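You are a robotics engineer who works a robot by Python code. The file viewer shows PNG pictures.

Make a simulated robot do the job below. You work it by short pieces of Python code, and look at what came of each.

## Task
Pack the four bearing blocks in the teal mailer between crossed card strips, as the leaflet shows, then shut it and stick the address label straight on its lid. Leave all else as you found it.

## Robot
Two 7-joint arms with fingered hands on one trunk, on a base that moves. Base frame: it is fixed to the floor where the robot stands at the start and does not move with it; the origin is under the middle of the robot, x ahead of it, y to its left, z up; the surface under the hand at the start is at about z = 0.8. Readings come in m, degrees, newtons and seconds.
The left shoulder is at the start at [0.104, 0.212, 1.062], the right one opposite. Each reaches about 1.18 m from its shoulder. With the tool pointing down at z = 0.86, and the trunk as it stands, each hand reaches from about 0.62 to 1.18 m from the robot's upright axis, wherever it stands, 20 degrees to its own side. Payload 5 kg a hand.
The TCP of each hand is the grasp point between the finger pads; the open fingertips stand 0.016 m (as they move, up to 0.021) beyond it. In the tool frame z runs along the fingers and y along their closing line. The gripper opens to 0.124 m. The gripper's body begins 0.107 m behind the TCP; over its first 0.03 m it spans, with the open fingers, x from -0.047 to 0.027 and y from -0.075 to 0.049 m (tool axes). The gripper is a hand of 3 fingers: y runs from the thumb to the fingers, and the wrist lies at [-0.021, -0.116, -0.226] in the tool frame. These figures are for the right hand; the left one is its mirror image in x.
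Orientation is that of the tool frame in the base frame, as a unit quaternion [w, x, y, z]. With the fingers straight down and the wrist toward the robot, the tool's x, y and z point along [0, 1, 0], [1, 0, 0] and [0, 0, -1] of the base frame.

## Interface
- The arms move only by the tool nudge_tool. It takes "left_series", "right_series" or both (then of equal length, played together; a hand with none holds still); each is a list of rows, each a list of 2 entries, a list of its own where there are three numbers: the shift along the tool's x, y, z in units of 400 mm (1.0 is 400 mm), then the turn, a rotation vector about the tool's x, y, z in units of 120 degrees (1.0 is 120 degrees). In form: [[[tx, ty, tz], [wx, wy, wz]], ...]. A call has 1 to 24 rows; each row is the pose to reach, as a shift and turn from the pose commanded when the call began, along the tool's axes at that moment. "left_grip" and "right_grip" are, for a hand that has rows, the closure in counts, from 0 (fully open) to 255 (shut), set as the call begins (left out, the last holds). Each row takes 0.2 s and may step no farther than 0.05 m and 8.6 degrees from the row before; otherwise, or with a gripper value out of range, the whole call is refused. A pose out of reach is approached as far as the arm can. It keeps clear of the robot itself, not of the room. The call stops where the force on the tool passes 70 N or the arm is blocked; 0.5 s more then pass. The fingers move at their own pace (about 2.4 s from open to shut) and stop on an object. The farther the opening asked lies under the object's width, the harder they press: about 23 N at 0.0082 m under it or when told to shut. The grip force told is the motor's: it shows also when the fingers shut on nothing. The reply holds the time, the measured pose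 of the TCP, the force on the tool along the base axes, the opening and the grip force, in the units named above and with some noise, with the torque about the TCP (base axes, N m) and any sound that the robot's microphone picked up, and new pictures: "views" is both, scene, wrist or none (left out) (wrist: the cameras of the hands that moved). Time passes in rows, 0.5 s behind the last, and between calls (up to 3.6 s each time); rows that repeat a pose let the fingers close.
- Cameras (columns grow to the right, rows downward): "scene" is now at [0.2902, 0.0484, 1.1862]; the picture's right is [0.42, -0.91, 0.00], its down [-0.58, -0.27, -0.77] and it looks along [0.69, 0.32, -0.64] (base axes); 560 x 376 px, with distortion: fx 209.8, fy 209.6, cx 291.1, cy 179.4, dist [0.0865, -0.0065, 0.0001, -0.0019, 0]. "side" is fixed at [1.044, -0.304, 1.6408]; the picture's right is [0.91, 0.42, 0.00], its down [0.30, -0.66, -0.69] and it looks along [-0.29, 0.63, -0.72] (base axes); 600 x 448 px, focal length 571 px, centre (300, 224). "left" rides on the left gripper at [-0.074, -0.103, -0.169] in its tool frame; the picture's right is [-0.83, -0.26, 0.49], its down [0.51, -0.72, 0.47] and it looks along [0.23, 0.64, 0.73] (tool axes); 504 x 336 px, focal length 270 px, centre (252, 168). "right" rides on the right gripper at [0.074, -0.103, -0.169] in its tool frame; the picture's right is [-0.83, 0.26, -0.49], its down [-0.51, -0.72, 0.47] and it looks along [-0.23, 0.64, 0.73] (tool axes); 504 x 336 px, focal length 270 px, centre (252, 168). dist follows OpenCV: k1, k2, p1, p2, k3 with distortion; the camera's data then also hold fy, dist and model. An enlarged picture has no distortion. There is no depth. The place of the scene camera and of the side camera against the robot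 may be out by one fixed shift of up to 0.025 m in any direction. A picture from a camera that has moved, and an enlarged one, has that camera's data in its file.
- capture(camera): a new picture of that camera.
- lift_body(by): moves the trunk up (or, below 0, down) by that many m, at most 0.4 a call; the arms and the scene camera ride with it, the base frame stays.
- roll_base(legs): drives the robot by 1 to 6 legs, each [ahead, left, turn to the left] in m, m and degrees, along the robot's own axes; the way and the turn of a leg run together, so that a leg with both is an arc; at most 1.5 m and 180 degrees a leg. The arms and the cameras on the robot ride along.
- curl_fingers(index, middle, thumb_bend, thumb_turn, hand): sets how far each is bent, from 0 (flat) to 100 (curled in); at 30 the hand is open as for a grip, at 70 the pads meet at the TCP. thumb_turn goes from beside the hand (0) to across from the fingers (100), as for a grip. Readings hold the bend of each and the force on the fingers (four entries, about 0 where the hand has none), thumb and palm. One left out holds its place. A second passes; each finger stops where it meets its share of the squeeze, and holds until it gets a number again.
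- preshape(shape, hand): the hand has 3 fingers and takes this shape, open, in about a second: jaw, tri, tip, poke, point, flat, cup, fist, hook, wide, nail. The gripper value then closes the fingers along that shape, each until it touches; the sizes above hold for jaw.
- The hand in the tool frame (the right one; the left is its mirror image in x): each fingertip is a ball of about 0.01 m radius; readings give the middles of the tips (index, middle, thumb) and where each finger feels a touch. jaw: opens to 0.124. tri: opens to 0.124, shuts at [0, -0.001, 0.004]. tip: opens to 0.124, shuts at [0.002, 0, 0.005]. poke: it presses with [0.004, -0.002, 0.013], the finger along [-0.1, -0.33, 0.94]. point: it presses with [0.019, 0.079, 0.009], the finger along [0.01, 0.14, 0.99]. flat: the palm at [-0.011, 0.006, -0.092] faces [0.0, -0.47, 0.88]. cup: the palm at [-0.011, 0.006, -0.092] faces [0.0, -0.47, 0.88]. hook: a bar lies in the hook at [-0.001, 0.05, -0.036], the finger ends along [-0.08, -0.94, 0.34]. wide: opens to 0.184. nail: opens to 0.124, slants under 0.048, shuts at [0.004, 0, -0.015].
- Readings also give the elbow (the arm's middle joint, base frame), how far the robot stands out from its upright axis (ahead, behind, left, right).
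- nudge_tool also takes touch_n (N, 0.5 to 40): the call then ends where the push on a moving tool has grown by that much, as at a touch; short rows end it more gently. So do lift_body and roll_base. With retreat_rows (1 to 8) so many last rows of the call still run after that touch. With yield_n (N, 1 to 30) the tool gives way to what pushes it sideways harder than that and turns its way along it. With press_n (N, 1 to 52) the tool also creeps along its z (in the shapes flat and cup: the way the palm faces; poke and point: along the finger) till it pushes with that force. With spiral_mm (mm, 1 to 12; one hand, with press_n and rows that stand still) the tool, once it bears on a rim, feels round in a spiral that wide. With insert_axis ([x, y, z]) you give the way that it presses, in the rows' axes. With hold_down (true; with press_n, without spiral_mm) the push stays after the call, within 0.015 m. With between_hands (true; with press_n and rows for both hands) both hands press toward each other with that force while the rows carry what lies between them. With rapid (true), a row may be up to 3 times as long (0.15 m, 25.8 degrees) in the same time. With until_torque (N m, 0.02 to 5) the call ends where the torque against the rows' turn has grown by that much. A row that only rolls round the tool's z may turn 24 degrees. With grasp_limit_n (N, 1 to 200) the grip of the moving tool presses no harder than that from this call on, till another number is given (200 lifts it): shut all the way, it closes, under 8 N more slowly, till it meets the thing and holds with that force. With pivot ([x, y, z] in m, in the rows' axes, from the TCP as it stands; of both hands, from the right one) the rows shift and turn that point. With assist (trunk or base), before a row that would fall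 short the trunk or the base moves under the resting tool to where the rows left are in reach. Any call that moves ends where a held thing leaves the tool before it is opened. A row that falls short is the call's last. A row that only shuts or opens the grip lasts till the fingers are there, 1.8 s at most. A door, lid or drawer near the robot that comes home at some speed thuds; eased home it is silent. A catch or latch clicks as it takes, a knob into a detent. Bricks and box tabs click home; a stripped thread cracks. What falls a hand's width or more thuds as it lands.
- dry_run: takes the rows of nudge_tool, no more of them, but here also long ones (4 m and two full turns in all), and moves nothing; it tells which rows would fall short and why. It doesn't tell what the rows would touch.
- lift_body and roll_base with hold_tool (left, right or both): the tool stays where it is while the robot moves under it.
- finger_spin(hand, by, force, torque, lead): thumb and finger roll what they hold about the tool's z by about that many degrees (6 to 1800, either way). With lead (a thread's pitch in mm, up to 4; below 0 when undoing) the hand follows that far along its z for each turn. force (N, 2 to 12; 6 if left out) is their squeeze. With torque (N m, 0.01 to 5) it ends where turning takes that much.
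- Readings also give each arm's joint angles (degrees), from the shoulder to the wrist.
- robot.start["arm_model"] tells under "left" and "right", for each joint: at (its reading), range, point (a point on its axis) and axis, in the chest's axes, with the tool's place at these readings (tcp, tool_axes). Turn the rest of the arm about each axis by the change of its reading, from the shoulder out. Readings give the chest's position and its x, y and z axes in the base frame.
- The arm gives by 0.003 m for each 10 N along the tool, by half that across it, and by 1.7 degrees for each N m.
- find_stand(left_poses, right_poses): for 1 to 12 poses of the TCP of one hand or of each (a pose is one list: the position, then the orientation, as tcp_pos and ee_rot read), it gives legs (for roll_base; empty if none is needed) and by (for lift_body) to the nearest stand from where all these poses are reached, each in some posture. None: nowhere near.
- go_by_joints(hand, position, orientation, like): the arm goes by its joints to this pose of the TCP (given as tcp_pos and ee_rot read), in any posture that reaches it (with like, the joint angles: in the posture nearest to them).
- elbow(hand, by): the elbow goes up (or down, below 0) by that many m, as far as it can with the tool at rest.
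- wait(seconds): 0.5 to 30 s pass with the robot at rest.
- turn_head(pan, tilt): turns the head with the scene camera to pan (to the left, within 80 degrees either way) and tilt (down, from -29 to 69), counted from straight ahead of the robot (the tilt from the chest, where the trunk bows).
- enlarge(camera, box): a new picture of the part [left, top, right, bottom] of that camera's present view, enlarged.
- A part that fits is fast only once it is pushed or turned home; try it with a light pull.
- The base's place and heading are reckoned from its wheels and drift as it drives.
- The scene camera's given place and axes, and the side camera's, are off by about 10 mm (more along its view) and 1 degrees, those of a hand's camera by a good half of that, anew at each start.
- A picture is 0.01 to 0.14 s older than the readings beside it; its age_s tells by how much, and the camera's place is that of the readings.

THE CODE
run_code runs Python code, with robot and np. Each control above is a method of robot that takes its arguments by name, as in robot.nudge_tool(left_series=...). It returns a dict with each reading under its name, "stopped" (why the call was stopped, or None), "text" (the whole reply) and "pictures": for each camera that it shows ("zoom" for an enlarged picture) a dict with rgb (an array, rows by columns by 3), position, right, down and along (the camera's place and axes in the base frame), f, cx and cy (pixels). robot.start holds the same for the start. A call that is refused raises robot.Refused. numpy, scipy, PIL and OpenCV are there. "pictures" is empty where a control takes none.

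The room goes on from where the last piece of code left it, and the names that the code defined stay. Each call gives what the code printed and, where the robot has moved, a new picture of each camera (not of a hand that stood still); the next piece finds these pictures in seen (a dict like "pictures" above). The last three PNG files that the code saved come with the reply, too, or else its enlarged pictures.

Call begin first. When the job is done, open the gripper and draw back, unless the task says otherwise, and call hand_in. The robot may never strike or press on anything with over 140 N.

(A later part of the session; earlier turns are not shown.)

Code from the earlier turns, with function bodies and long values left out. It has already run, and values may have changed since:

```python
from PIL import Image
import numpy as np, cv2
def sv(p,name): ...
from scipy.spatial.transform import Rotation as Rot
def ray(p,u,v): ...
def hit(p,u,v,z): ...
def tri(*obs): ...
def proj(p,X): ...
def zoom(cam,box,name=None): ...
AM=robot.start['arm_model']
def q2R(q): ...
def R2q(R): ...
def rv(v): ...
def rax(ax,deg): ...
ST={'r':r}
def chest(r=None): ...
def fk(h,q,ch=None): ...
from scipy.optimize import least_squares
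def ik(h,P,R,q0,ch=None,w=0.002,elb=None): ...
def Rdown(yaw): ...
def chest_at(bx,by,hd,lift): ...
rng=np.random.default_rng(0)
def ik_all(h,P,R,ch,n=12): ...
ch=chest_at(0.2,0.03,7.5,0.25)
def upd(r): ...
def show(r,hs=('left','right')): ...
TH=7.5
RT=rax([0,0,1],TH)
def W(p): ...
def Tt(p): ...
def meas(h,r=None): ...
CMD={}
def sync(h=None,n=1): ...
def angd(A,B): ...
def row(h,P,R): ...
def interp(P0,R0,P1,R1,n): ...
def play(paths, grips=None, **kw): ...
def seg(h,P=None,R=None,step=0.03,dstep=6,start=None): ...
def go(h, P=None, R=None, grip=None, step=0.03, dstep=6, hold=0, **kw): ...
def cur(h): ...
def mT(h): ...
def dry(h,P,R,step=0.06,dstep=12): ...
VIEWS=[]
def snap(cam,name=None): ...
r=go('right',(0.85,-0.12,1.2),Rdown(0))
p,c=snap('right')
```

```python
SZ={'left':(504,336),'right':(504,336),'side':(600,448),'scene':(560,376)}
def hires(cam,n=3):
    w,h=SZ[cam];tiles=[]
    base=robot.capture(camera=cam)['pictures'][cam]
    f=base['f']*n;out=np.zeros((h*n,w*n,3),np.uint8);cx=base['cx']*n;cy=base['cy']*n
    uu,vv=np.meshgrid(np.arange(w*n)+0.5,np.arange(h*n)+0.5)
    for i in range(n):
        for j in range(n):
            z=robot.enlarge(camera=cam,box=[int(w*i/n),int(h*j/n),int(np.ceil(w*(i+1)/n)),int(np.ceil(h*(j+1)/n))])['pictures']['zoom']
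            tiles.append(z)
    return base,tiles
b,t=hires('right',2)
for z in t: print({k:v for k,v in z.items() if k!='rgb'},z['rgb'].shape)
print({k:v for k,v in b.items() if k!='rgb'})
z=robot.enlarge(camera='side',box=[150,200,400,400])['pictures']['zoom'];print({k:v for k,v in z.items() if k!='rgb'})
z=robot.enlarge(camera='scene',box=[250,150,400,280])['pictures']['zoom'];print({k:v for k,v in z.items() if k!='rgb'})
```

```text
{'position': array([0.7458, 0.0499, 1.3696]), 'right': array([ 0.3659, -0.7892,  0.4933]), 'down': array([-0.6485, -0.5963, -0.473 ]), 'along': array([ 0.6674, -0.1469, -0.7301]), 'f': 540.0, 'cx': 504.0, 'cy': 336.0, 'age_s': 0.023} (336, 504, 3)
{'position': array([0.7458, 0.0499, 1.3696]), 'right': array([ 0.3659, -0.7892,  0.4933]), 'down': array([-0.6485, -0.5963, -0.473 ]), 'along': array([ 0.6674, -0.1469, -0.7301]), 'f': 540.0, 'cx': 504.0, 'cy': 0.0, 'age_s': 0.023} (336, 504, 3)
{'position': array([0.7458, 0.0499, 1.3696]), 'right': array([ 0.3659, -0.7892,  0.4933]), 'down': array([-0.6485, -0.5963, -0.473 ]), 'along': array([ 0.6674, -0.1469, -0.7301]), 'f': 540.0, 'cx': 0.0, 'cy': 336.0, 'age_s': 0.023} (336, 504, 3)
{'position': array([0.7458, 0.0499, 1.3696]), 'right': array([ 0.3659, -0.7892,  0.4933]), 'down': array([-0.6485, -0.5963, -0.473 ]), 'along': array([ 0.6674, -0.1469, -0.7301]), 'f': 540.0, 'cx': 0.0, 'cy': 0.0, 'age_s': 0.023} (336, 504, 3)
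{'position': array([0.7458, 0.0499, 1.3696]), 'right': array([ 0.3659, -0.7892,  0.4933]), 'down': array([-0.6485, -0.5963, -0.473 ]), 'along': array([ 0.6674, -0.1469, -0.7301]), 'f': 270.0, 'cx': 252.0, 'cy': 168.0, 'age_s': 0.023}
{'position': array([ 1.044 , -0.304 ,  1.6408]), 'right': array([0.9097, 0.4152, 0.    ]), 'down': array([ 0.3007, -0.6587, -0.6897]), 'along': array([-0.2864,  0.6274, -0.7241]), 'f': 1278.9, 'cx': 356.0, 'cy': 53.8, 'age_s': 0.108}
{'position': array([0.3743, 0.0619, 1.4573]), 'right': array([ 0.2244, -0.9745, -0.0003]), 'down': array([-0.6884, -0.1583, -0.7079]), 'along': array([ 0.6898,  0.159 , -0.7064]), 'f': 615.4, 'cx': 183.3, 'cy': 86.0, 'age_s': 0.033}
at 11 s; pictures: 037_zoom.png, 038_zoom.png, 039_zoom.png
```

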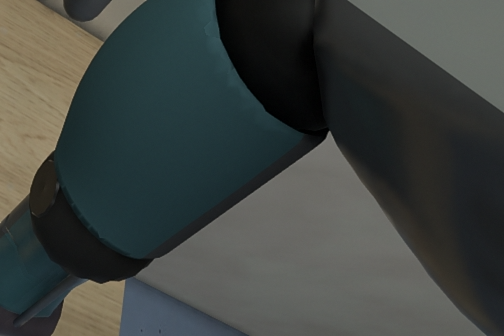

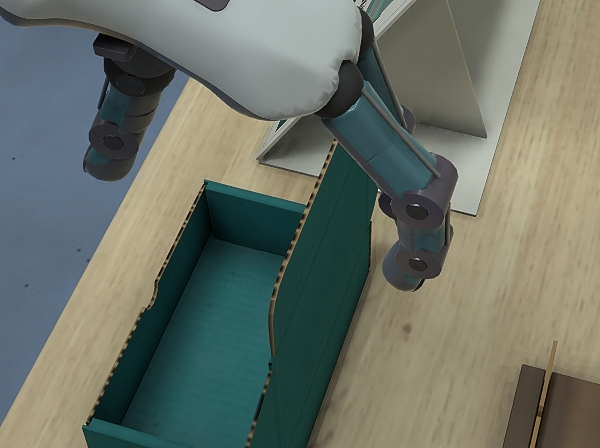

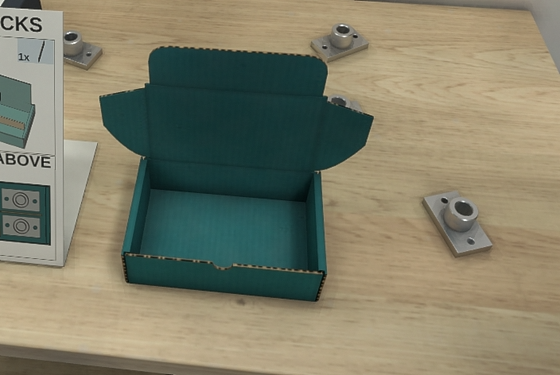

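```python
import glob,os
def clean():
    for f in glob.glob('*_zoom.png'):
        try: os.remove(f)
        except: pass
def mosaic(cam,n=3,cols=None):
    w,h=SZ[cam];tiles=[]
    for i in (cols if cols is not None else range(n)):
        for j in range(n):
            tiles.append(robot.enlarge(camera=cam,box=[int(w*i/n),int(h*j/n),int(np.ceil(w*(i+1)/n)),int(np.ceil(h*(j+1)/n))])['pictures']['zoom'])
    t=tiles[0];f=t['f']
    cx=max(z['cx'] for z in tiles);cy=max(z['cy'] for z in tiles)
    Wd=int(round(cx-min(z['cx'] for z in tiles)))+w;Hd=int(round(cy-min(z['cy'] for z in tiles)))+h
    out=np.zeros((Hd,Wd,3),np.uint8)
    for z in tiles:
        s=f/z['f']
        M=np.array([[s,0,cx-s*z['cx']+0.5*s-0.5],[0,s,cy-s*z['cy']+0.5*s-0.5]])
        im=cv2.warpAffine(z['rgb'],M,(Wd,Hd),flags=cv2.INTER_LINEAR,borderMode=cv2.BORDER_REPLICATE)
        m=cv2.warpAffine(np.ones(z['rgb'].shape[:2],np.uint8),M,(Wd,Hd),flags=cv2.INTER_NEAREST)>0
        out[m]=im[m]
    p={k:t[k] for k in('position','right','down','along')};p.update(f=f,cx=cx,cy=cy,rgb=out,cam=cam)
    if cam in('left','right'):p['tool']=meas(cam)
    return p
def view(h):
    upd(robot.wait(seconds=0.5))
    p=mosaic(h,3,[0,1] if h=='right' else [1,2]);VIEWS.append(p);return p
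view('right')
def Rt(yaw,pitch=0,roll=0):
    # pitch: about tool x (positive swings the fingers toward the thumb side); roll: about tool y
    return Rdown(yaw)@rax([1,0,0],pitch)@rax([0,1,0],roll)
poses=[((0.86,-0.14,1.14),Rt(0,25,0)),((0.78,-0.16,1.15),Rt(35,20,0)),((0.88,-0.2,1.13),Rt(70,15,0)),((0.92,-0.15,1.14),Rt(95,25,0)),((0.95,-0.1,1.16),Rt(40,30,15)),((0.95,-0.05,1.2),Rt(-20,30,10)),((0.72,-0.1,1.15),Rt(0,10,15))]
for P,R in poses:
    d=dry('right',P,R)
    if not d.startswith('every row'): print('skip',P,d[:300]);continue
    r=go('right',P,R);show(r,['right']);view('right')
ims=[cv2.resize(v['rgb'],(336,336)) for v in VIEWS]
while len(ims)%4: ims.append(np.zeros((336,336,3),np.uint8))
Image.fromarray(np.vstack([np.hstack(ims[i:i+4]) for i in range(0,len(ims),4)])).save('a.png')
```

```text
stopped: None t 13.4
right pos [0.8707, -0.0271, 1.1403] F [-0.5, 0.4, 0.1] T [-0.05, -0.01, -0.02] w 0.1236 gf 0.0 ff [0.0, 0.0, 0.0, 0.1, 0.0, 0.0] q [104.0, 44.0, -75.0, 102.0, 79.0, -96.0, 57.0] elb [0.6568, -0.4305, 1.3015]
stopped: None t 15.6
right pos [0.7923, -0.0572, 1.1495] F [0.6, 0.0, -0.2] T [-0.01, 0.0, -0.01] w 0.1236 gf 0.1 ff [0.0, 0.0, 0.0, 0.0, 0.0, 0.0] q [102.0, 52.0, -72.0, 116.0, 84.0, -88.0, 28.0] elb [0.6131, -0.4919, 1.2994]
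stopped: None t 17.8
right pos [0.8984, -0.0838, 1.1299] F [0.2, 0.6, -0.2] T [0.0, 0.02, -0.02] w 0.1236 gf 0.0 ff [0.0, 0.0, 0.1, 0.1, 0.0, 0.0] q [98.0, 49.0, -69.0, 97.0, 94.0, -83.0, -23.0] elb [0.6286, -0.4702, 1.2759]
stopped: None t 19.7
right pos [0.932, -0.0283, 1.1402] F [-0.1, 0.7, 0.1] T [-0.02, 0.02, -0.01] w 0.1236 gf 0.0 ff [0.0, 0.0, 0.0, 0.0, 0.0, 0.0] q [104.0, 36.0, -74.0, 86.0, 94.0, -94.0, -45.0] elb [0.6865, -0.3712, 1.296]
stopped: None t 22.8
right pos [0.9528, 0.0246, 1.1592] F [0.3, 0.6, -0.2] T [0.03, 0.04, -0.01] w 0.1236 gf 0.0 ff [0.0, 0.0, 0.0, 0.0, 0.1, 0.0] q [106.0, 30.0, -74.0, 72.0, 95.0, -94.0, 12.0] elb [0.706, -0.3277, 1.3101]
stopped: None t 25.6
right pos [0.9456, 0.0748, 1.1995] F [0.4, 0.2, 0.7] T [0.02, 0.0, -0.01] w 0.1236 gf 0.1 ff [0.1, 0.0, 0.0, 0.0, 0.1, 0.0] q [111.0, 32.0, -79.0, 84.0, 86.0, -93.0, 78.0] elb [0.6994, -0.3437, 1.3484]
stopped: None t 28.5
right pos [0.7258, -0.0064, 1.1491] F [0.1, 0.6, -0.4] T [0.02, 0.0, 0.02] w 0.1236 gf 0.1 ff [0.0, 0.1, 0.0, 0.0, 0.0, 0.0] q [105.0, 58.0, -77.0, 135.0, 72.0, -80.0, 83.0] elb [0.579, -0.5233, 1.3136]
at 29 s; pictures: scene, right, side, a.png
```

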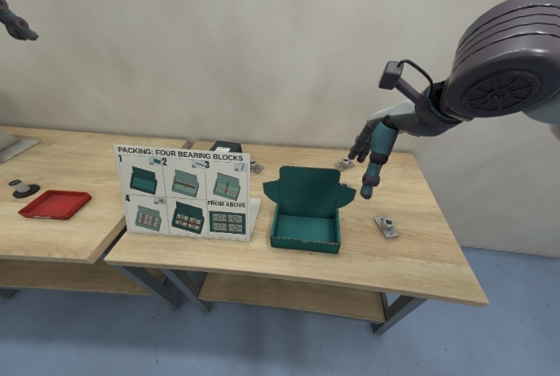

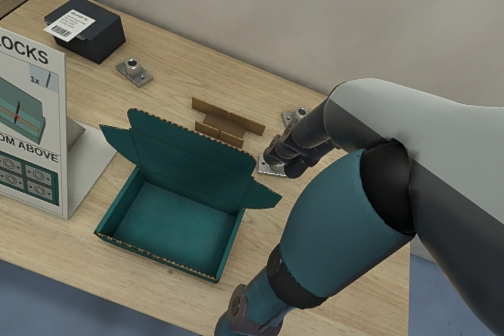

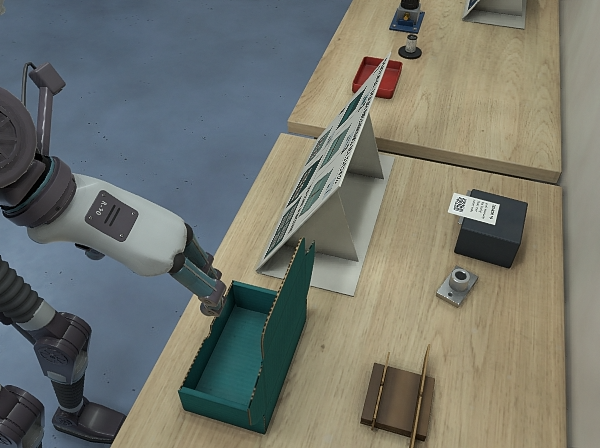

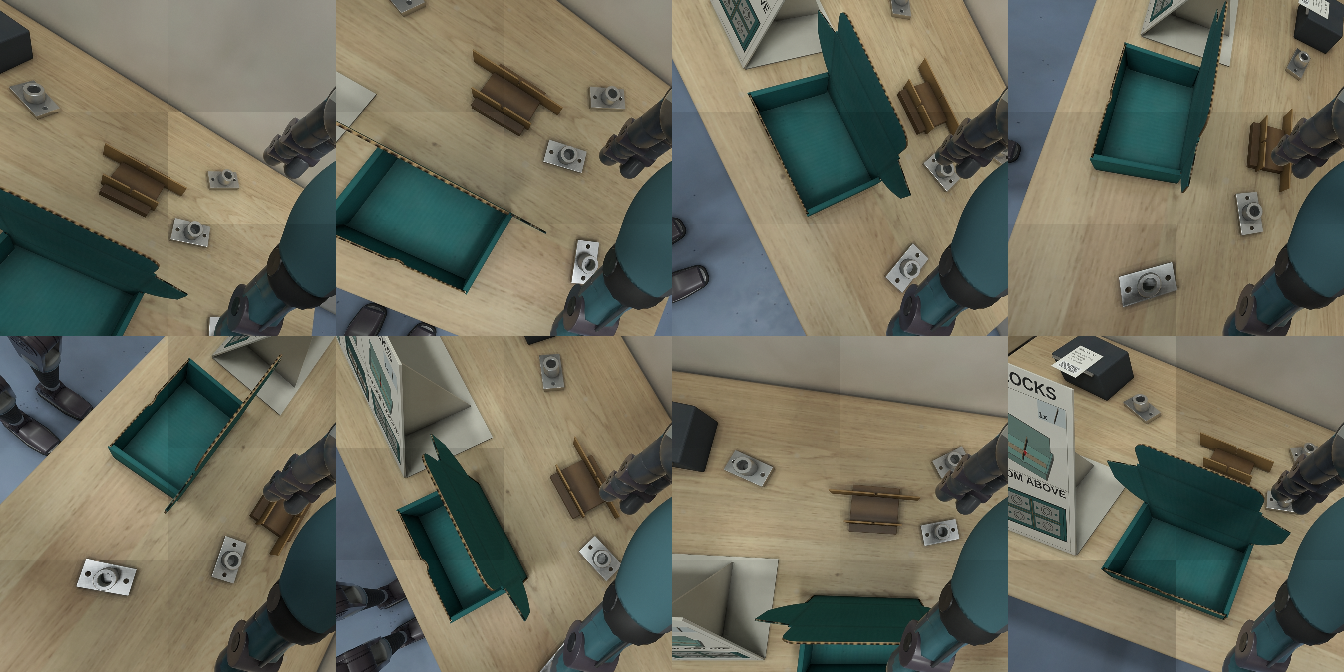

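```python
r=go('right',(0.66,-0.36,1.2),Rt(20,10,0));show(r,['right'])
print(cur('left'))
poses=[((0.72,0.12,1.2),Rt(0,15,-10)),((0.86,0.14,1.19),Rt(0,25,0)),((0.80,0.14,1.19),Rt(-35,20,0)),((0.92,0.14,1.19),Rt(-70,15,0)),((0.96,0.12,1.19),Rt(-40,30,-15)),((0.95,0.2,1.22),Rt(20,30,-10)),((0.98,0.45,1.22),Rt(-10,25,0))]
n0=len(VIEWS)
for P,R in poses:
    d=dry('left',P,R)
    if not d.startswith('every row'): print('skip',P,d[:300]);continue
    r=go('left',P,R);show(r,['left']);view('left')
r=go('left',(0.66,0.36,1.25),Rt(-20,10,0));show(r,['left'])
ims=[cv2.resize(v['rgb'],(336,336)) for v in VIEWS[n0:]]
while len(ims)%4: ims.append(np.zeros((336,336,3),np.uint8))
Image.fromarray(np.vstack([np.hstack(ims[i:i+4]) for i in range(0,len(ims),4)])).save('a.png')
VIEWS.append(mosaic('side',2))
```

```text
stopped: None t 31.6
right pos [0.7011, -0.2717, 1.1994] F [0.5, -0.3, 0.3] T [0.02, 0.03, 0.0] w 0.1236 gf 0.0 ff [0.1, 0.0, 0.1, 0.0, 0.0, 0.1] q [105.0, 89.0, -69.0, 132.0, 91.0, -79.0, 25.0] elb [0.3588, -0.6459, 1.3308]
(array([0.7544, 0.571 , 1.3467]), array([[-0.0051,  1.    ,  0.0002],
       [ 1.    ,  0.0051,  0.0028],
       [ 0.0028,  0.0002, -1.    ]]))
stopped: None t 35.9
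left pos [0.6993, 0.2129, 1.2011] F [-0.3, 0.1, -0.3] T [-0.01, 0.01, 0.03] w 0.1235 gf 0.1 ff [0.0, 0.0, 0.0, 0.1, 0.0, 0.0] q [-17.0, 136.0, 43.0, 129.0, 97.0, -51.0, 78.0] elb [0.3733, 0.5846, 1.6025]
stopped: None t 38.3
left pos [0.8372, 0.2521, 1.1888] F [0.7, -0.1, 0.3] T [0.03, 0.01, 0.02] w 0.1235 gf 0.1 ff [0.0, 0.0, 0.0, 0.0, 0.0, 0.0] q [-38.0, 142.0, 59.0, 100.0, 104.0, -70.0, 55.0] elb [0.4934, 0.5566, 1.5243]
stopped: None t 40.5
left pos [0.7764, 0.2438, 1.191] F [0.9, -0.5, 0.4] T [-0.01, 0.02, 0.0] w 0.1235 gf 0.1 ff [0.1, 0.0, 0.1, 0.0, 0.1, 0.0] q [-39.0, 135.0, 64.0, 111.0, 103.0, -65.0, 26.0] elb [0.4582, 0.596, 1.5052]
stopped: None t 43.2
left pos [0.8962, 0.2592, 1.1898] F [-1.1, -0.2, -0.6] T [0.03, -0.01, 0.0] w 0.1235 gf 0.0 ff [0.1, 0.0, 0.1, 0.1, 0.1, 0.0] q [-50.0, 141.0, 73.0, 88.0, 116.0, -67.0, -26.0] elb [0.5201, 0.5643, 1.452]
skip (0.96, 0.12, 1.19) left hand would fall short: row 3, 4 (row 3: joint 2 at its end (1 is at the shoulder); short by 0.005 m and 4.0 degrees; another posture of the arm reaches the last pose; with assist the robot looks for a place from which the rows are in reach)
left fingertips at the last pose, as now bent (base fr
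stopped: None t 47.4
left pos [0.9156, 0.3232, 1.221] F [0.0, 0.1, -0.5] T [0.0, 0.02, 0.0] w 0.1235 gf 0.1 ff [0.0, 0.1, 0.0, 0.1, 0.1, 0.0] q [-40.0, 142.0, 57.0, 84.0, 114.0, -71.0, 62.0] elb [0.4944, 0.5599, 1.5149]
stopped: None t 50.2
left pos [0.912, 0.5735, 1.222] F [-0.3, -0.1, 0.2] T [0.01, 0.0, -0.02] w 0.1235 gf 0.1 ff [0.0, 0.1, 0.0, 0.0, 0.0, 0.0] q [-44.0, 133.0, 59.0, 66.0, 110.0, -77.0, 3.0] elb [0.4604, 0.6074, 1.4694]
stopped: None t 53.7
left pos [0.6086, 0.4433, 1.251] F [0.2, 0.0, -0.3] T [0.0, 0.01, -0.02] w 0.1235 gf 0.0 ff [0.1, 0.0, 0.1, 0.0, 0.1, 0.0] q [-19.0, 96.0, 60.0, 130.0, 96.0, -80.0, 26.0] elb [0.1899, 0.7185, 1.3735]
at 54 s; pictures: scene, right, left, side, a.png
```

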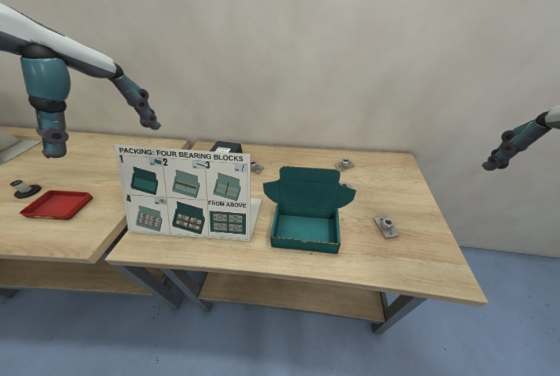

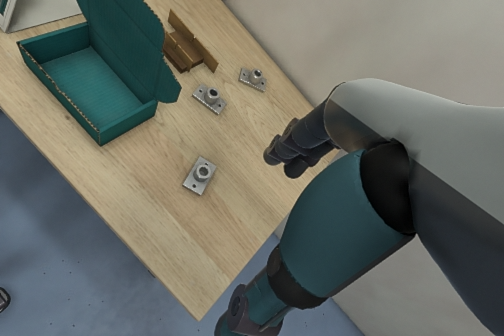

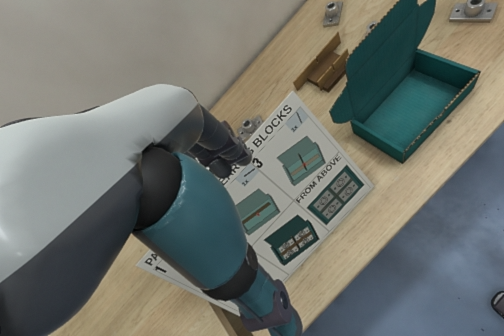

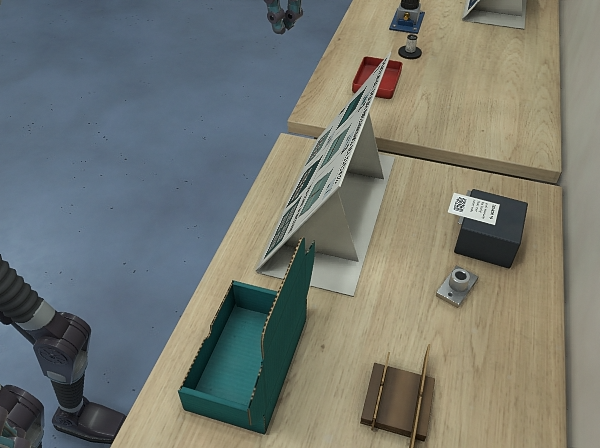

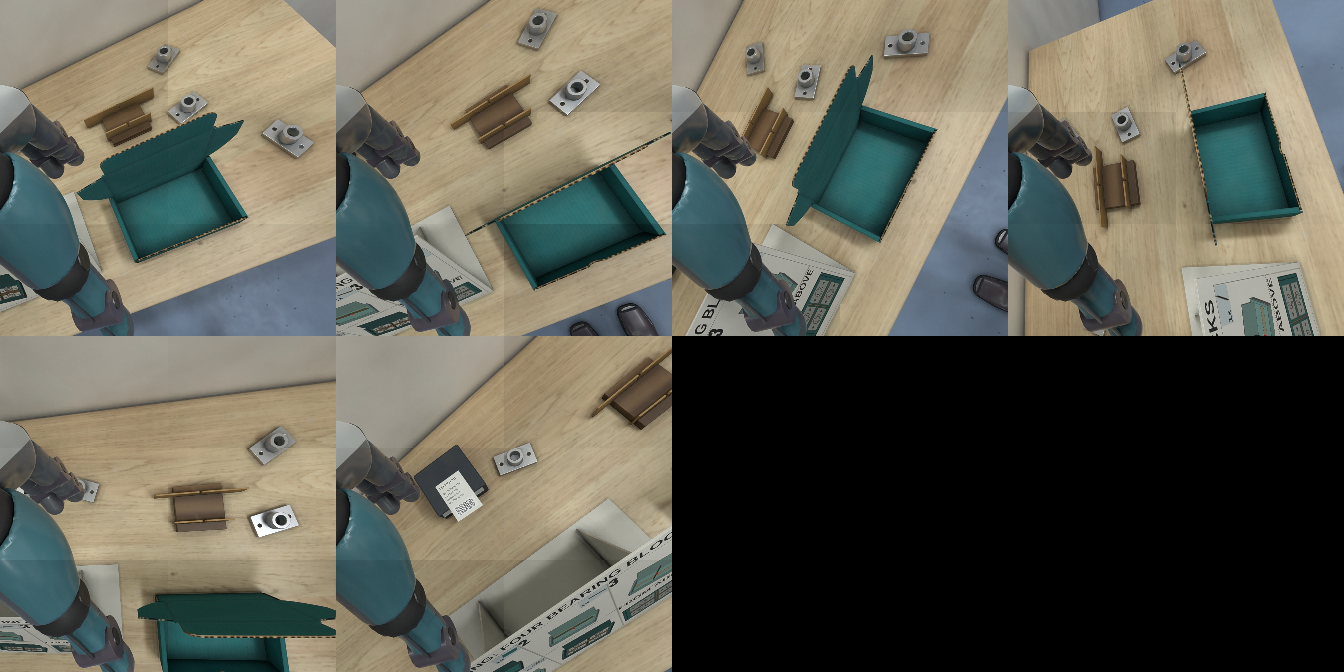

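```python
clean()
CAL={}
def camR(p): 
    M=np.column_stack([p['right'],p['down'],p['along']]);U,_,Vt=np.linalg.svd(M);return U@Vt
def corr(p,cam=None,d=None):
    cam=cam or p['cam'];d=CAL.get(cam,np.zeros(6)) if d is None else d
    R=camR(p);q=dict(p);q['position']=np.array(p['position'])+R@d[:3];R2=R@rv(d[3:])
    q['right'],q['down'],q['along']=R2.T;q['cam']=cam;return q
def projN(p,X):
    d=(X-p['position'])@np.column_stack([p['right'],p['down'],p['along']])
    return np.stack([p['cx']+p['f']*d[...,0]/d[...,2],p['cy']+p['f']*d[...,1]/d[...,2]],-1),d[...,2]
def ortho(p,z,x0,x1,y0,y1,res):
    # image: rows = X' decreasing, cols = Y' decreasing (as the robot sees it)
    xs=x1-(np.arange(int(round((x1-x0)/res)))+0.5)*res;ys=y1-(np.arange(int(round((y1-y0)/res)))+0.5)*res
    X,Y=np.meshgrid(xs,ys,indexing='ij');Pw=np.stack([X,Y,np.full_like(X,z)],-1)@RT.T
    uv,dz=projN(p,Pw);uv[dz<0.02]=-100
    return cv2.remap(p['rgb'],(uv[...,0]-0.5).astype(np.float32),(uv[...,1]-0.5).astype(np.float32),cv2.INTER_LINEAR),Pw
def match_all(views,z,res=0.0007,sr=24,half=28):
    O=[];
    for v in views:
        im,Pw=ortho(corr(v),z,0.62,1.3,-0.52,0.55,res)
        f=im.astype(np.float32);R_,G_,B_=f[...,0],f[...,1],f[...,2]
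        m=(R_>90)&(R_>B_*1.25)&(R_<B_*1.85)&(G_>R_*0.72)
        m=cv2.morphologyEx(m.astype(np.uint8),cv2.MORPH_CLOSE,np.ones((5,5),np.uint8))
        m=cv2.erode(m,np.ones((13,13),np.uint8))>0
        g=np.log(f.mean(2)+5);mf=m.astype(np.float32)
        hp=(cv2.GaussianBlur(g,(0,0),1.0)-cv2.GaussianBlur(g*mf,(0,0),5)/(cv2.GaussianBlur(mf,(0,0),5)+1e-6))*mf
        O.append((hp.astype(np.float32),m))
    tracks=[]
    H,Wd=O[0][0].shape
    for i in range(half+sr,H-half-sr,40):
        for j in range(half+sr,Wd-half-sr,40):
            ok=[k for k,(hp,m) in enumerate(O) if m[i-half:i+half+1,j-half:j+half+1].mean()>0.97]
            if len(ok)<3:continue
            k0=min(ok,key=lambda k:np.linalg.norm(views[k]['position']-Pw[i,j])/views[k]['f'])
            T=O[k0][0][i-half:i+half+1,j-half:j+half+1]
            tr=[(k0,projN(corr(views[k0]),Pw[i,j])[0])]
            for k in ok:
                if k==k0:continue
                S=O[k][0][i-half-sr:i+half+sr+1,j-half-sr:j+half+sr+1]
                c=cv2.matchTemplate(S,T,cv2.TM_CCOEFF_NORMED);a,b=np.unravel_index(c.argmax(),c.shape)
                if c[a,b]<0.55 or a in(0,2*sr) or b in(0,2*sr):continue
                da=0.5*(c[a-1,b]-c[a+1,b])/(c[a-1,b]-2*c[a,b]+c[a+1,b]);db=0.5*(c[a,b-1]-c[a,b+1])/(c[a,b-1]-2*c[a,b]+c[a,b+1])
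                X=Pw[i,j]+W([-(a-sr+da)*res,-(b-sr+db)*res,0])
                tr.append((k,projN(corr(views[k]),X)[0]))
            if len(tr)>=3:tracks.append(tr)
    return tracks,O
tracks,O=match_all(VIEWS,0.80)
print(len(tracks),np.bincount([k for t in tracks for k,_ in t]))
def ba(views,tracks,cams=('right','left','side')):
    ti=np.array([i for i,t in enumerate(tracks) for _ in t]);vi=np.array([k for t in tracks for k,_ in t]);uv=np.array([u for t in tracks for _,u in t])
    nv=len(views);cnt=np.bincount(ti)
    def res(x,full=False):
        z=x[0];G=np.zeros((len(ti),2))
        for k,v in enumerate(views):
            c=cams.index(v['cam']);p=corr(v,d=x[1+6*c:7+6*c]+x[1+6*len(cams)+6*k:7+6*len(cams)+6*k]);s=vi==k
            d=np.column_stack([(uv[s,0]-p['cx'])/p['f'],(uv[s,1]-p['cy'])/p['f'],np.ones(s.sum())])@np.array([p['right'],p['down'],p['along']])
            G[s]=(p['position']+d*((z-p['position'][2])/d[:,2])[:,None])[:,:2]
        M=np.column_stack([np.bincount(ti,G[:,0]),np.bincount(ti,G[:,1])])/cnt[:,None]
        e=(G-M[ti])/0.0005
        if full:return e
        pv=x[1+6*len(cams):].reshape(-1,6)/np.array([0.0007]*3+[0.0015]*3)
        pc=x[1:1+6*len(cams)].reshape(-1,6)/np.array([0.01]*3+[0.02]*3)
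        e=e/(1+(e**2).sum(1,keepdims=True)/2)**0.25
        return np.concatenate([e.ravel(),pv.ravel(),pc.ravel()])
    x0=np.zeros(1+6*len(cams)+6*nv);x0[0]=0.8
    s=least_squares(res,x0,x_scale=0.001,max_nfev=40)
    e=res(s.x,True)*0.5
    cov=np.linalg.inv(s.jac.T@s.jac)
    print('z',s.x[0],'+-',cov[0,0]**.5,'median err mm',np.median(np.linalg.norm(e,axis=1)))
    for c,n in enumerate(cams): print(n,s.x[1+6*c:4+6*c]*1000,np.degrees(s.x[4+6*c:7+6*c]),'+-',np.sqrt(np.diag(cov))[1+6*c:7+6*c]*1000)
    return s.x
x=ba(VIEWS,tracks)
print((x[19:].reshape(-1,6)*1000).round(1))
```

```text
316 [157 152 128 134 132 144 165 111 162 164 138 166 178 104 138]
z 0.8014094025661358 +- 0.0013161867882134418 median err mm 0.09218284953654414
right [-3.2822 -0.1901  3.1048] [-0.1105 -0.4976 -0.1349] +- [0.5253 0.5545 1.4963 0.7764 0.735  1.3729]
left [-6.3    -1.2369 -4.98  ] [-0.1918  0.2721 -0.5873] +- [0.7478 0.5279 1.5282 0.8966 0.7879 1.4141]
side [-6.2749 -5.2038 -9.5651] [ 0.3268  0.1763 -0.2315] +- [1.23   1.4548 1.922  1.6539 1.9014 1.8317]
[[-0.3 -0.   0.2  0.1 -1.4  0.5]
 [ 0.1  0.  -0.1 -1.2  0.1  0. ]
 [ 0.2 -0.3  0.1 -0.  -0.2  1.1]
 [-0.3  0.   0.3  1.4 -0.4 -0.6]
 [ 0.2 -0.1 -0.6  0.1  0.  -1.4]
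 [ 0.4  0.4 -0.3 -0.8  0.7  0.6]
 [-0.4 -0.4 -0.3  0.4  0.3 -0.2]
 [ 0.   0.3  0.7 -0.1  0.8  0. ]
 [-0.4  0.1  0.3 -0.5  0.5  0.2]
 [-0.2  0.5 -1.  -0.1 -0.6  0.4]
 [ 0.3  0.5  0.3  0.  -0.   0.1]
 [ 0.5 -0.6  0.7 -0.9  0.7 -1.4]
 [-0.2  0.1  0.2  0.4 -1.1  1. ]
 [ 0.  -0.5 -0.6  1.1  0.4 -0.4]
 [-0.  -0.  -0.   0.   0.  -0. ]]
at 54 s; pictures: none, as the robot has not moved
```

```python
for c,n in enumerate(('right','left','side')): CAL[n]=x[1+6*c:7+6*c].copy()
ZT=x[0]
cams=('right','left','side')
CV=[corr(v,d=x[1+6*cams.index(v['cam']):7+6*cams.index(v['cam'])]+x[19+6*k:25+6*k]) for k,v in enumerate(VIEWS)]
def omap(p,z,x0,x1,y0,y1,res,grid=0.02,gain=1.0):
    im,_=ortho(p,z,x0,x1,y0,y1,res);im=np.clip(im*gain,0,255).astype(np.uint8).copy()
    if grid:
        ov=im.copy()
        for X in np.arange(np.ceil(x0/grid)*grid,x1,grid):
            r_=int(round((x1-X)/res-0.5));cv2.line(ov,(0,r_),(im.shape[1],r_),(255,255,0),1);cv2.putText(im,'%.3f'%X,(0,r_-2),0,0.35,(255,0,0),1)
        for Y in np.arange(np.ceil(y0/grid)*grid,y1,grid):
            c_=int(round((y1-Y)/res-0.5));cv2.line(ov,(c_,0),(c_,im.shape[0]),(255,255,0),1);cv2.putText(im,'%.3f'%Y,(c_+1,10),0,0.35,(255,0,0),1)
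        im=cv2.addWeighted(im,0.75,ov,0.25,0)
    return im
def save(im,n): Image.fromarray(im).save(n)
a=[omap(CV[k],0.865,0.68,0.88,-0.13,0.13,0.0004,gain=1.5) for k in (1,9,3,11)]
save(np.vstack([np.hstack(a[:2]),np.hstack(a[2:])]),'a.png')
a=[omap(CV[k],0.848,0.96,1.1,-0.12,0.12,0.0004) for k in (1,6,12,11)]
save(np.vstack([np.hstack(a[:2]),np.hstack(a[2:])]),'b.png')
```

```text
at 54 s; pictures: a.png, b.png
```

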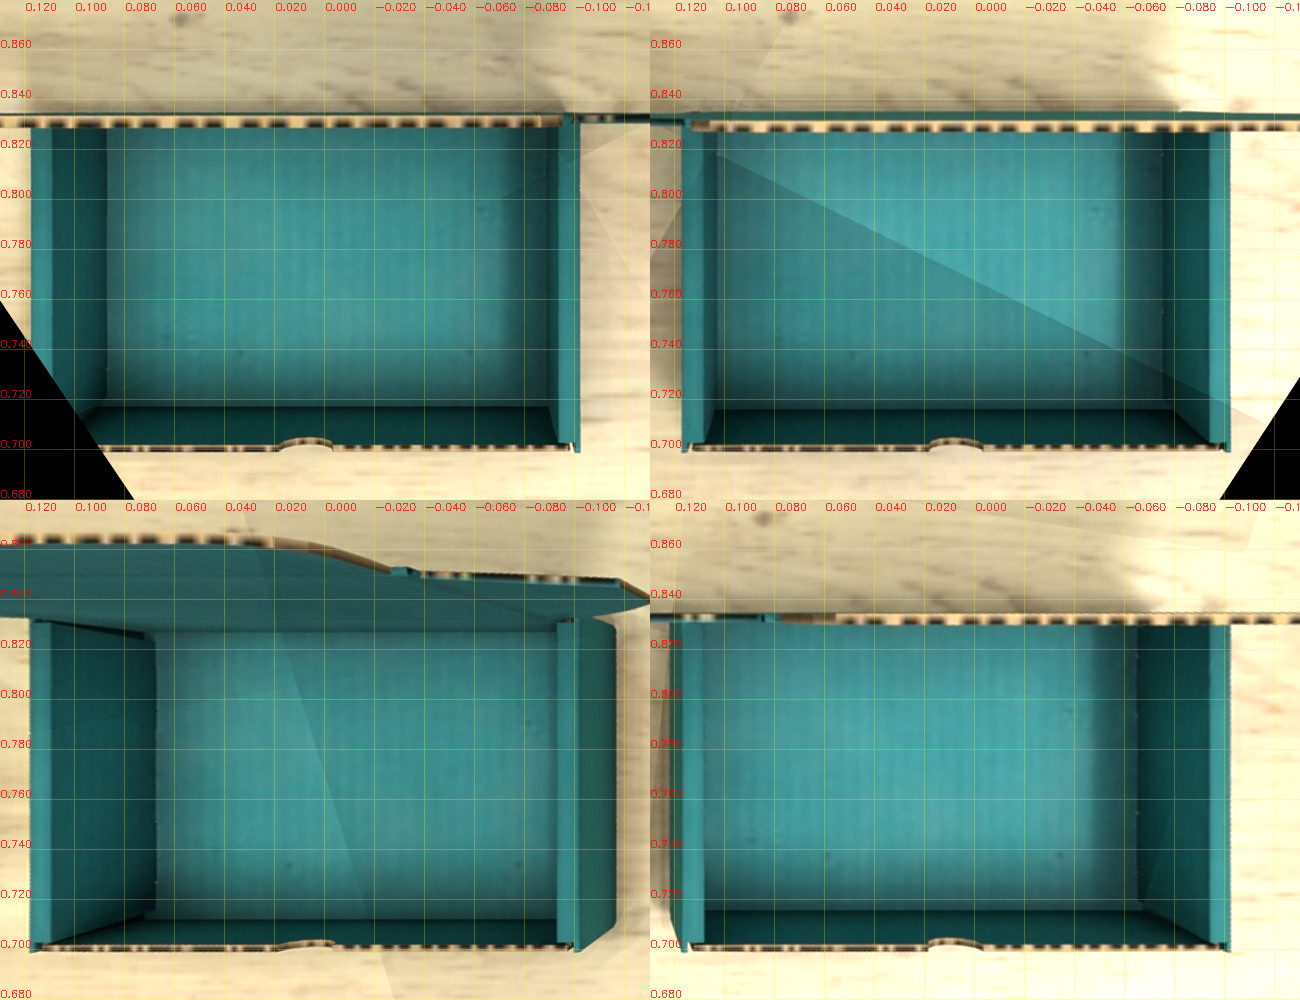

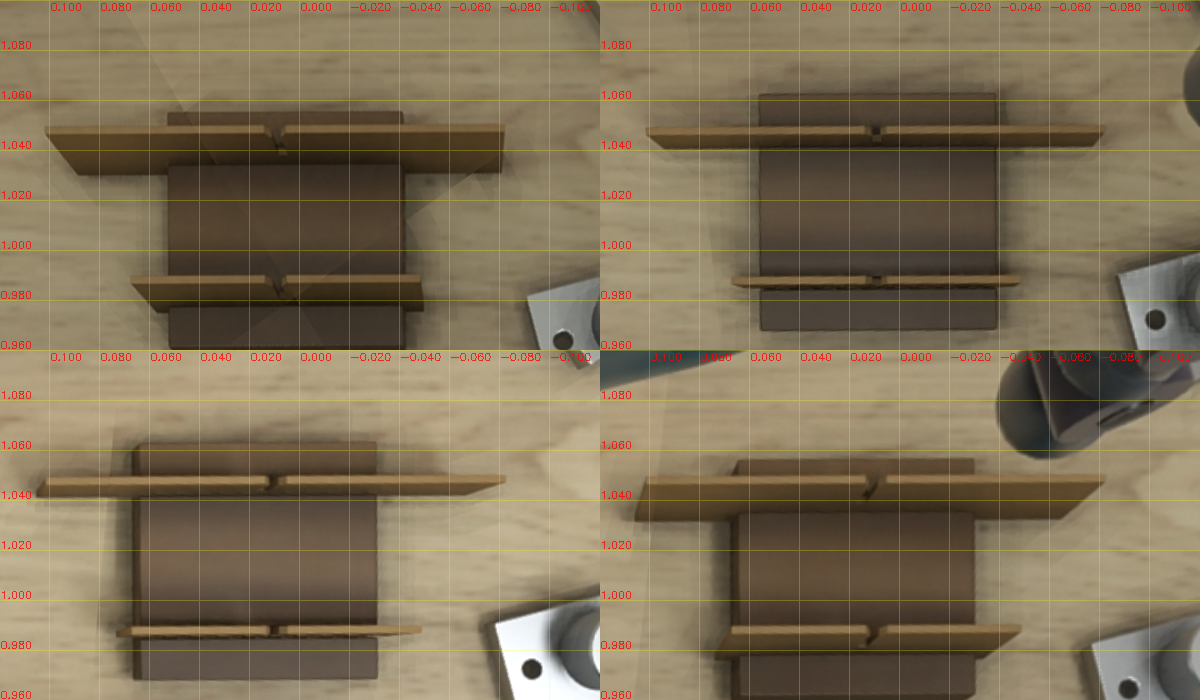

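```python
def pmap(p,O,U,V,u0,u1,v0,v1,res,grid=0.02,gain=1.0):
    # plane map: point = O+u*U+v*V (table frame); u to the right from u0 to u1, v downward from v0 to v1
    su=np.sign(u1-u0);sv_=np.sign(v1-v0)
    us=u0+su*(np.arange(int(round(abs(u1-u0)/res)))+0.5)*res;vs=v0+sv_*(np.arange(int(round(abs(v1-v0)/res)))+0.5)*res
    UU,VV=np.meshgrid(us,vs);Pw=(np.array(O,float)+UU[...,None]*np.array(U,float)+VV[...,None]*np.array(V,float))@RT.T
    uv,dz=projN(p,Pw);uv[dz<0.01]=-100
    im=cv2.remap(p['rgb'],(uv[...,0]-0.5).astype(np.float32),(uv[...,1]-0.5).astype(np.float32),cv2.INTER_LINEAR)
    im=np.clip(im*gain,0,255).astype(np.uint8).copy()
    if grid:
        ov=im.copy()
        for v in np.arange(np.ceil(min(v0,v1)/grid)*grid,max(v0,v1),grid):
            r_=int(round(abs(v-v0)/res-0.5));cv2.line(ov,(0,r_),(im.shape[1],r_),(255,255,0),1);cv2.putText(im,'%.3f'%v,(0,r_-2),0,0.35,(255,0,0),1)
        for u in np.arange(np.ceil(min(u0,u1)/grid)*grid,max(u0,u1),grid):
            c_=int(round(abs(u-u0)/res-0.5));cv2.line(ov,(c_,0),(c_,im.shape[0]),(255,255,0),1);cv2.putText(im,'%.2f'%u,(c_+1,10),0,0.35,(255,0,0),1)
        im=cv2.addWeighted(im,0.75,ov,0.25,0)
    return im
a=[pmap(CV[k],(0.8295,0,0),(0,1,0),(0,0,1),0.18,-0.17,1.08,0.79,0.0005,gain=2) for k in (7,8)]
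save(np.hstack(a),'a.png')
a=[pmap(CV[k],(X,0,0),(0,1,0),(0,0,1),0.12,-0.1,0.86,0.79,0.0003,grid=0.01,gain=1.5) for k,X in ((0,1.0468),(0,0.9867),(7,1.0468),(8,0.9867))]
save(np.vstack(a),'b.png')
a=[omap(CV[k],0.81,X-0.06,X+0.06,Y-0.06,Y+0.06,0.0004) for ks,X,Y in (((4,3),0.83,-0.285),((1,12),0.995,-0.155),((1,12),1.16,-0.16),((6,13),1.08,0.265)) for k in ks]
save(np.vstack([np.hstack(a[0::2]),np.hstack(a[1::2])]),'c.png')
```

```text
at 54 s; pictures: a.png, b.png, c.png
```

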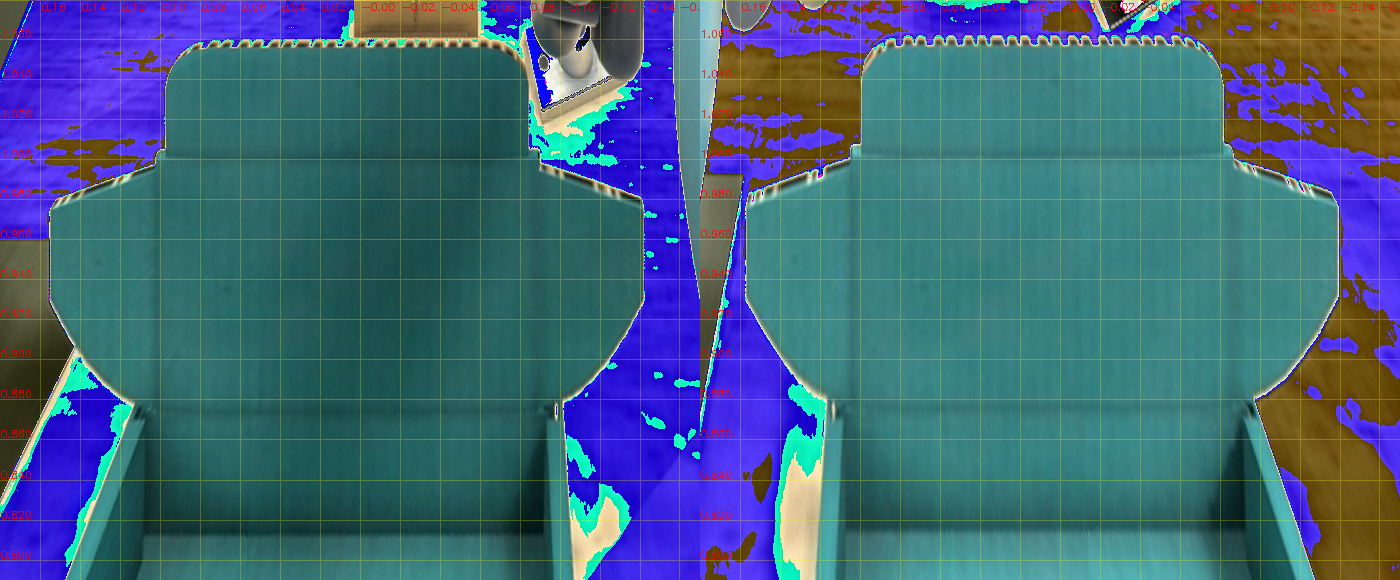

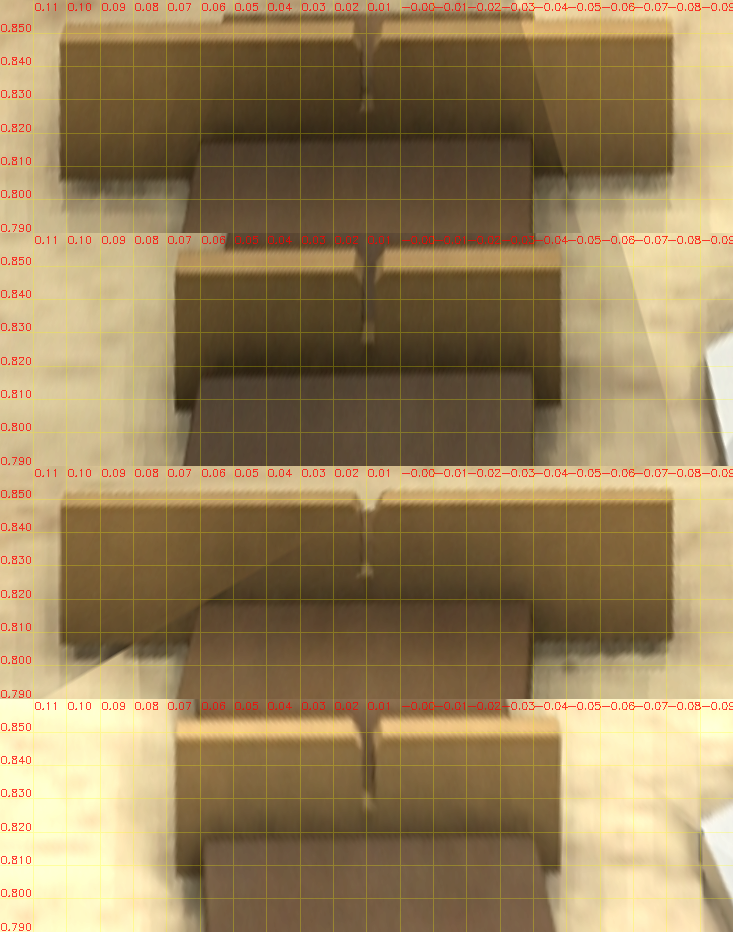

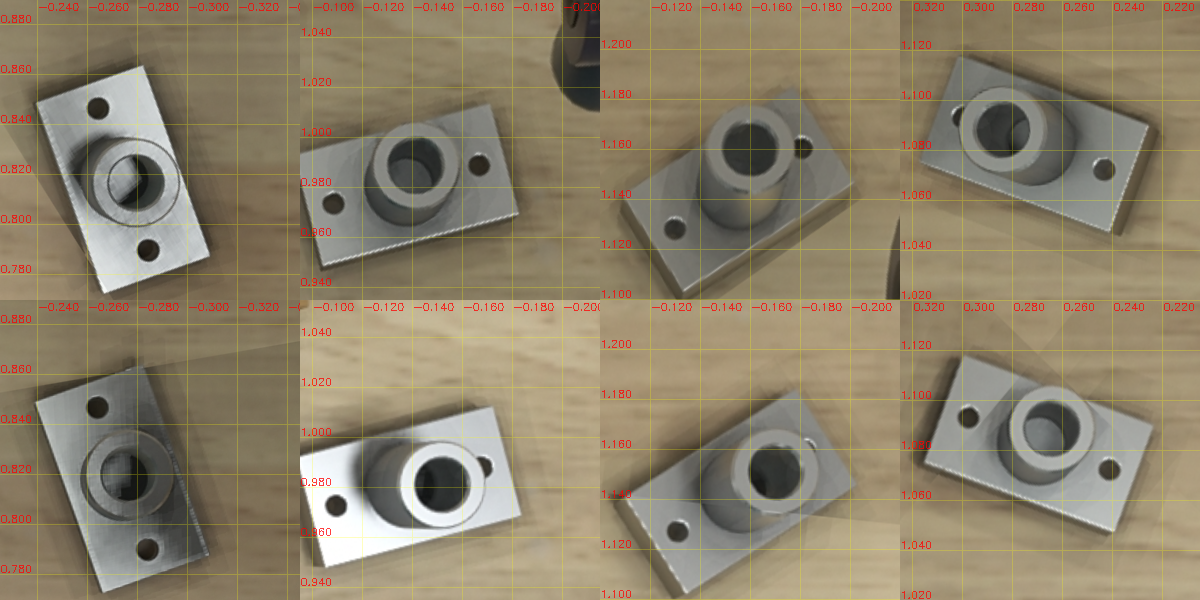

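```python
def pmap(p,O,U,V,u0,u1,v0,v1,res,grid=0.02,gain=1.0):
    su=np.sign(u1-u0);sv_=np.sign(v1-v0)
    us=u0+su*(np.arange(int(round(abs(u1-u0)/res)))+0.5)*res;vs=v0+sv_*(np.arange(int(round(abs(v1-v0)/res)))+0.5)*res
    UU,VV=np.meshgrid(us,vs);Pw=(np.array(O,float)+UU[...,None]*np.array(U,float)+VV[...,None]*np.array(V,float))@RT.T
    uv,dz=projN(p,Pw);uv[dz<0.01]=-100
    im=cv2.remap(p['rgb'],(uv[...,0]-0.5).astype(np.float32),(uv[...,1]-0.5).astype(np.float32),cv2.INTER_LINEAR)
    im=np.clip(im.astype(float)*gain,0,255).astype(np.uint8).copy()
    if grid:
        ov=im.copy()
        for v in np.arange(np.ceil(min(v0,v1)/grid)*grid,max(v0,v1),grid):
            r_=int(round(abs(v-v0)/res-0.5));cv2.line(ov,(0,r_),(im.shape[1],r_),(255,255,0),1);cv2.putText(im,'%.3f'%v,(0,r_-2),0,0.35,(255,0,0),1)
        for u in np.arange(np.ceil(min(u0,u1)/grid)*grid,max(u0,u1),grid):
            c_=int(round(abs(u-u0)/res-0.5));cv2.line(ov,(c_,0),(c_,im.shape[0]),(255,255,0),1);cv2.putText(im,('%.2f' if grid>=0.01 else '%.3f')%u,(c_+1,10),0,0.35,(255,0,0),1)
        im=cv2.addWeighted(im,0.75,ov,0.25,0)
    return im
def omap(p,z,x0,x1,y0,y1,res,grid=0.02,gain=1.0): return pmap(p,(0,0,z),(0,1,0),(1,0,0),y1,y0,x1,x0,res,grid,gain)
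def look(cam,PT,rad,name=None):
    # enlarged, calibrated picture around a table-frame point
    b=robot.capture(camera=cam)['pictures'][cam];b['cam']=cam;b=corr(b)
    uv=proj(b,W(PT));d=(W(PT)-b['position'])@b['along'];s=max(rad/d*b['f'],SZ[cam][1]/12)
    w,h=SZ[cam];sx=min(s*w/h,w/2);s=min(s,h/2)
    u=np.clip(uv[0],sx,w-sx);v=np.clip(uv[1],s,h-s)
    z=robot.enlarge(camera=cam,box=[int(round(u-sx)),int(round(v-s)),int(round(u+sx)),int(round(v+s))])['pictures']['zoom'];z=corr(z,cam)
    if cam in('left','right'):z['tool']=meas(cam)
    if name:sv(z,name)
    return z
def frame(y,z):
    z=np.array(z,float);z/=np.linalg.norm(z);y=np.array(y,float);y=y-z*(y@z);y/=np.linalg.norm(y)
    return np.column_stack([np.cross(y,z),y,z])
# tool x toward the head camera
hc=Tt(seen['scene']['position']);print(hc)
P=np.array([0.68,0.0,1.15]);d=hc-P;d/=np.linalg.norm(d)
y=np.array([0,1.,0]);z=np.cross(d,y);R=frame(y,z);print(R)
R=frame([0,1,0],[-0.5,0,-0.85])
print(dry('right',P,R))
```

```text
[0.378  0.0128 1.4595]
[[-0.6984  0.     -0.7157]
 [ 0.      1.      0.    ]
 [ 0.7157  0.     -0.6984]]
every row is in reach
right fingertips at the last pose, as now bent (base frame): [[0.654, 0.157, 1.151], [0.675, 0.161, 1.138], [0.682, 0.017, 1.148]]
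at 54 s; pictures: scene, side
```

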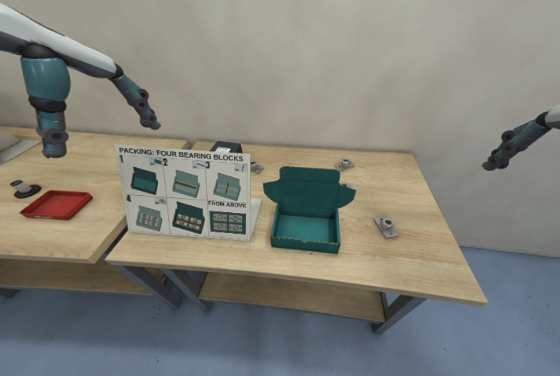

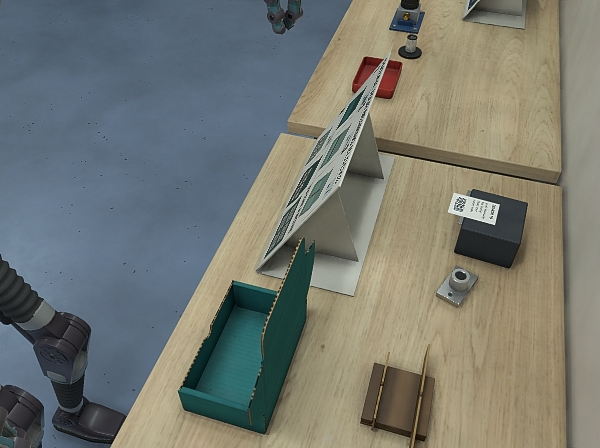

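```python
sc=Tt(corr(seen['side'],'side')['position']);P=np.array([0.86,0.0,1.2]);d=P-sc;d/=np.linalg.norm(d)
y=np.array([1.,0,0]);y-=d*(y@d);y/=np.linalg.norm(y);R=np.column_stack([d,y,np.cross(d,y)]);print(R)
t=dry('left',P,R);print(t)
def grip(h,g,n=6,**kw):
    return play({h:[CMD[h]]*n},{h:g},**kw)
def handmap(h,cam='side'):
    P,R=mT(h);z=look(cam,P-R[:,2]*0.05,0.11)
    return pmap(z,P,R[:,1],R[:,2],-0.12,0.11,-0.16,0.03,0.0005,grid=0.02,gain=1.5)
if t.startswith('every'):
    r=go('left',P,R);show(r,['left']);ims=[]
    for sh in('jaw','tip'):
        upd(robot.preshape(shape=sh,hand='left'))
        for g in(120,190,255):
            r=grip('left',g);print(sh,g,r['left_grip_width'],r['left_fingertips'],r['left_bend'],r['left_grasp_force']);ims.append(handmap('left'))
    save(np.vstack([np.hstack(ims[:3]),np.hstack(ims[3:])]),'a.png')
```

```text
[[-0.2018  0.9794  0.    ]
 [ 0.6855  0.1413 -0.7143]
 [-0.6996 -0.1442 -0.6999]]
every row is in reach
left fingertips at the last pose, as now bent (base frame): [[0.923, 0.123, 1.194], [0.917, 0.139, 1.175], [0.784, 0.092, 1.209]]
stopped: None t 57.1
left pos [0.8544, 0.1129, 1.2019] F [0.4, 0.3, 0.3] T [-0.02, 0.0, 0.02] w 0.1235 gf 0.1 ff [0.0, 0.1, 0.0, 0.0, 0.0, 0.1] q [-47.0, 133.0, 65.0, 119.0, 64.0, -36.0, 117.0] elb [0.4672, 0.6068, 1.457]
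jaw 120 0.0654 [[-0.0073, 0.0426, 0.005], [0.0159, 0.0433, 0.0052], [0.0007, -0.0429, 0.0044]] [49.0, 49.0, 49.0, 100.0] 0.2
jaw 190 0.0323 [[-0.0083, 0.0248, 0.0049], [0.015, 0.0264, 0.0036], [0.0, -0.0267, 0.0049]] [60.0, 60.0, 60.0, 100.0] 0.0
jaw 255 0.0 [[-0.0087, 0.0075, 0.0051], [0.0149, 0.0038, 0.003], [0.0011, -0.0045, 0.0028]] [70.0, 71.0, 70.0, 100.0] 22.7
tip 120 0.0652 [[0.0003, 0.0417, 0.0053], [0.0133, -0.0046, -0.057], [0.0011, -0.044, 0.004]] [48.0, 93.0, 49.0, 100.0] 0.0
tip 190 0.0293 [[-0.0012, 0.0244, 0.0048], [0.0133, -0.0046, -0.057], [0.0001, -0.0274, 0.0038]] [59.0, 93.0, 61.0, 100.0] 0.0
tip 255 0.0001 [[-0.0052, 0.0068, 0.0062], [0.0128, -0.0042, -0.0678], [0.0016, -0.0069, 0.0033]] [69.0, 99.0, 70.0, 100.0] 23.8
at 74 s; pictures: scene, left, side, a.png
```

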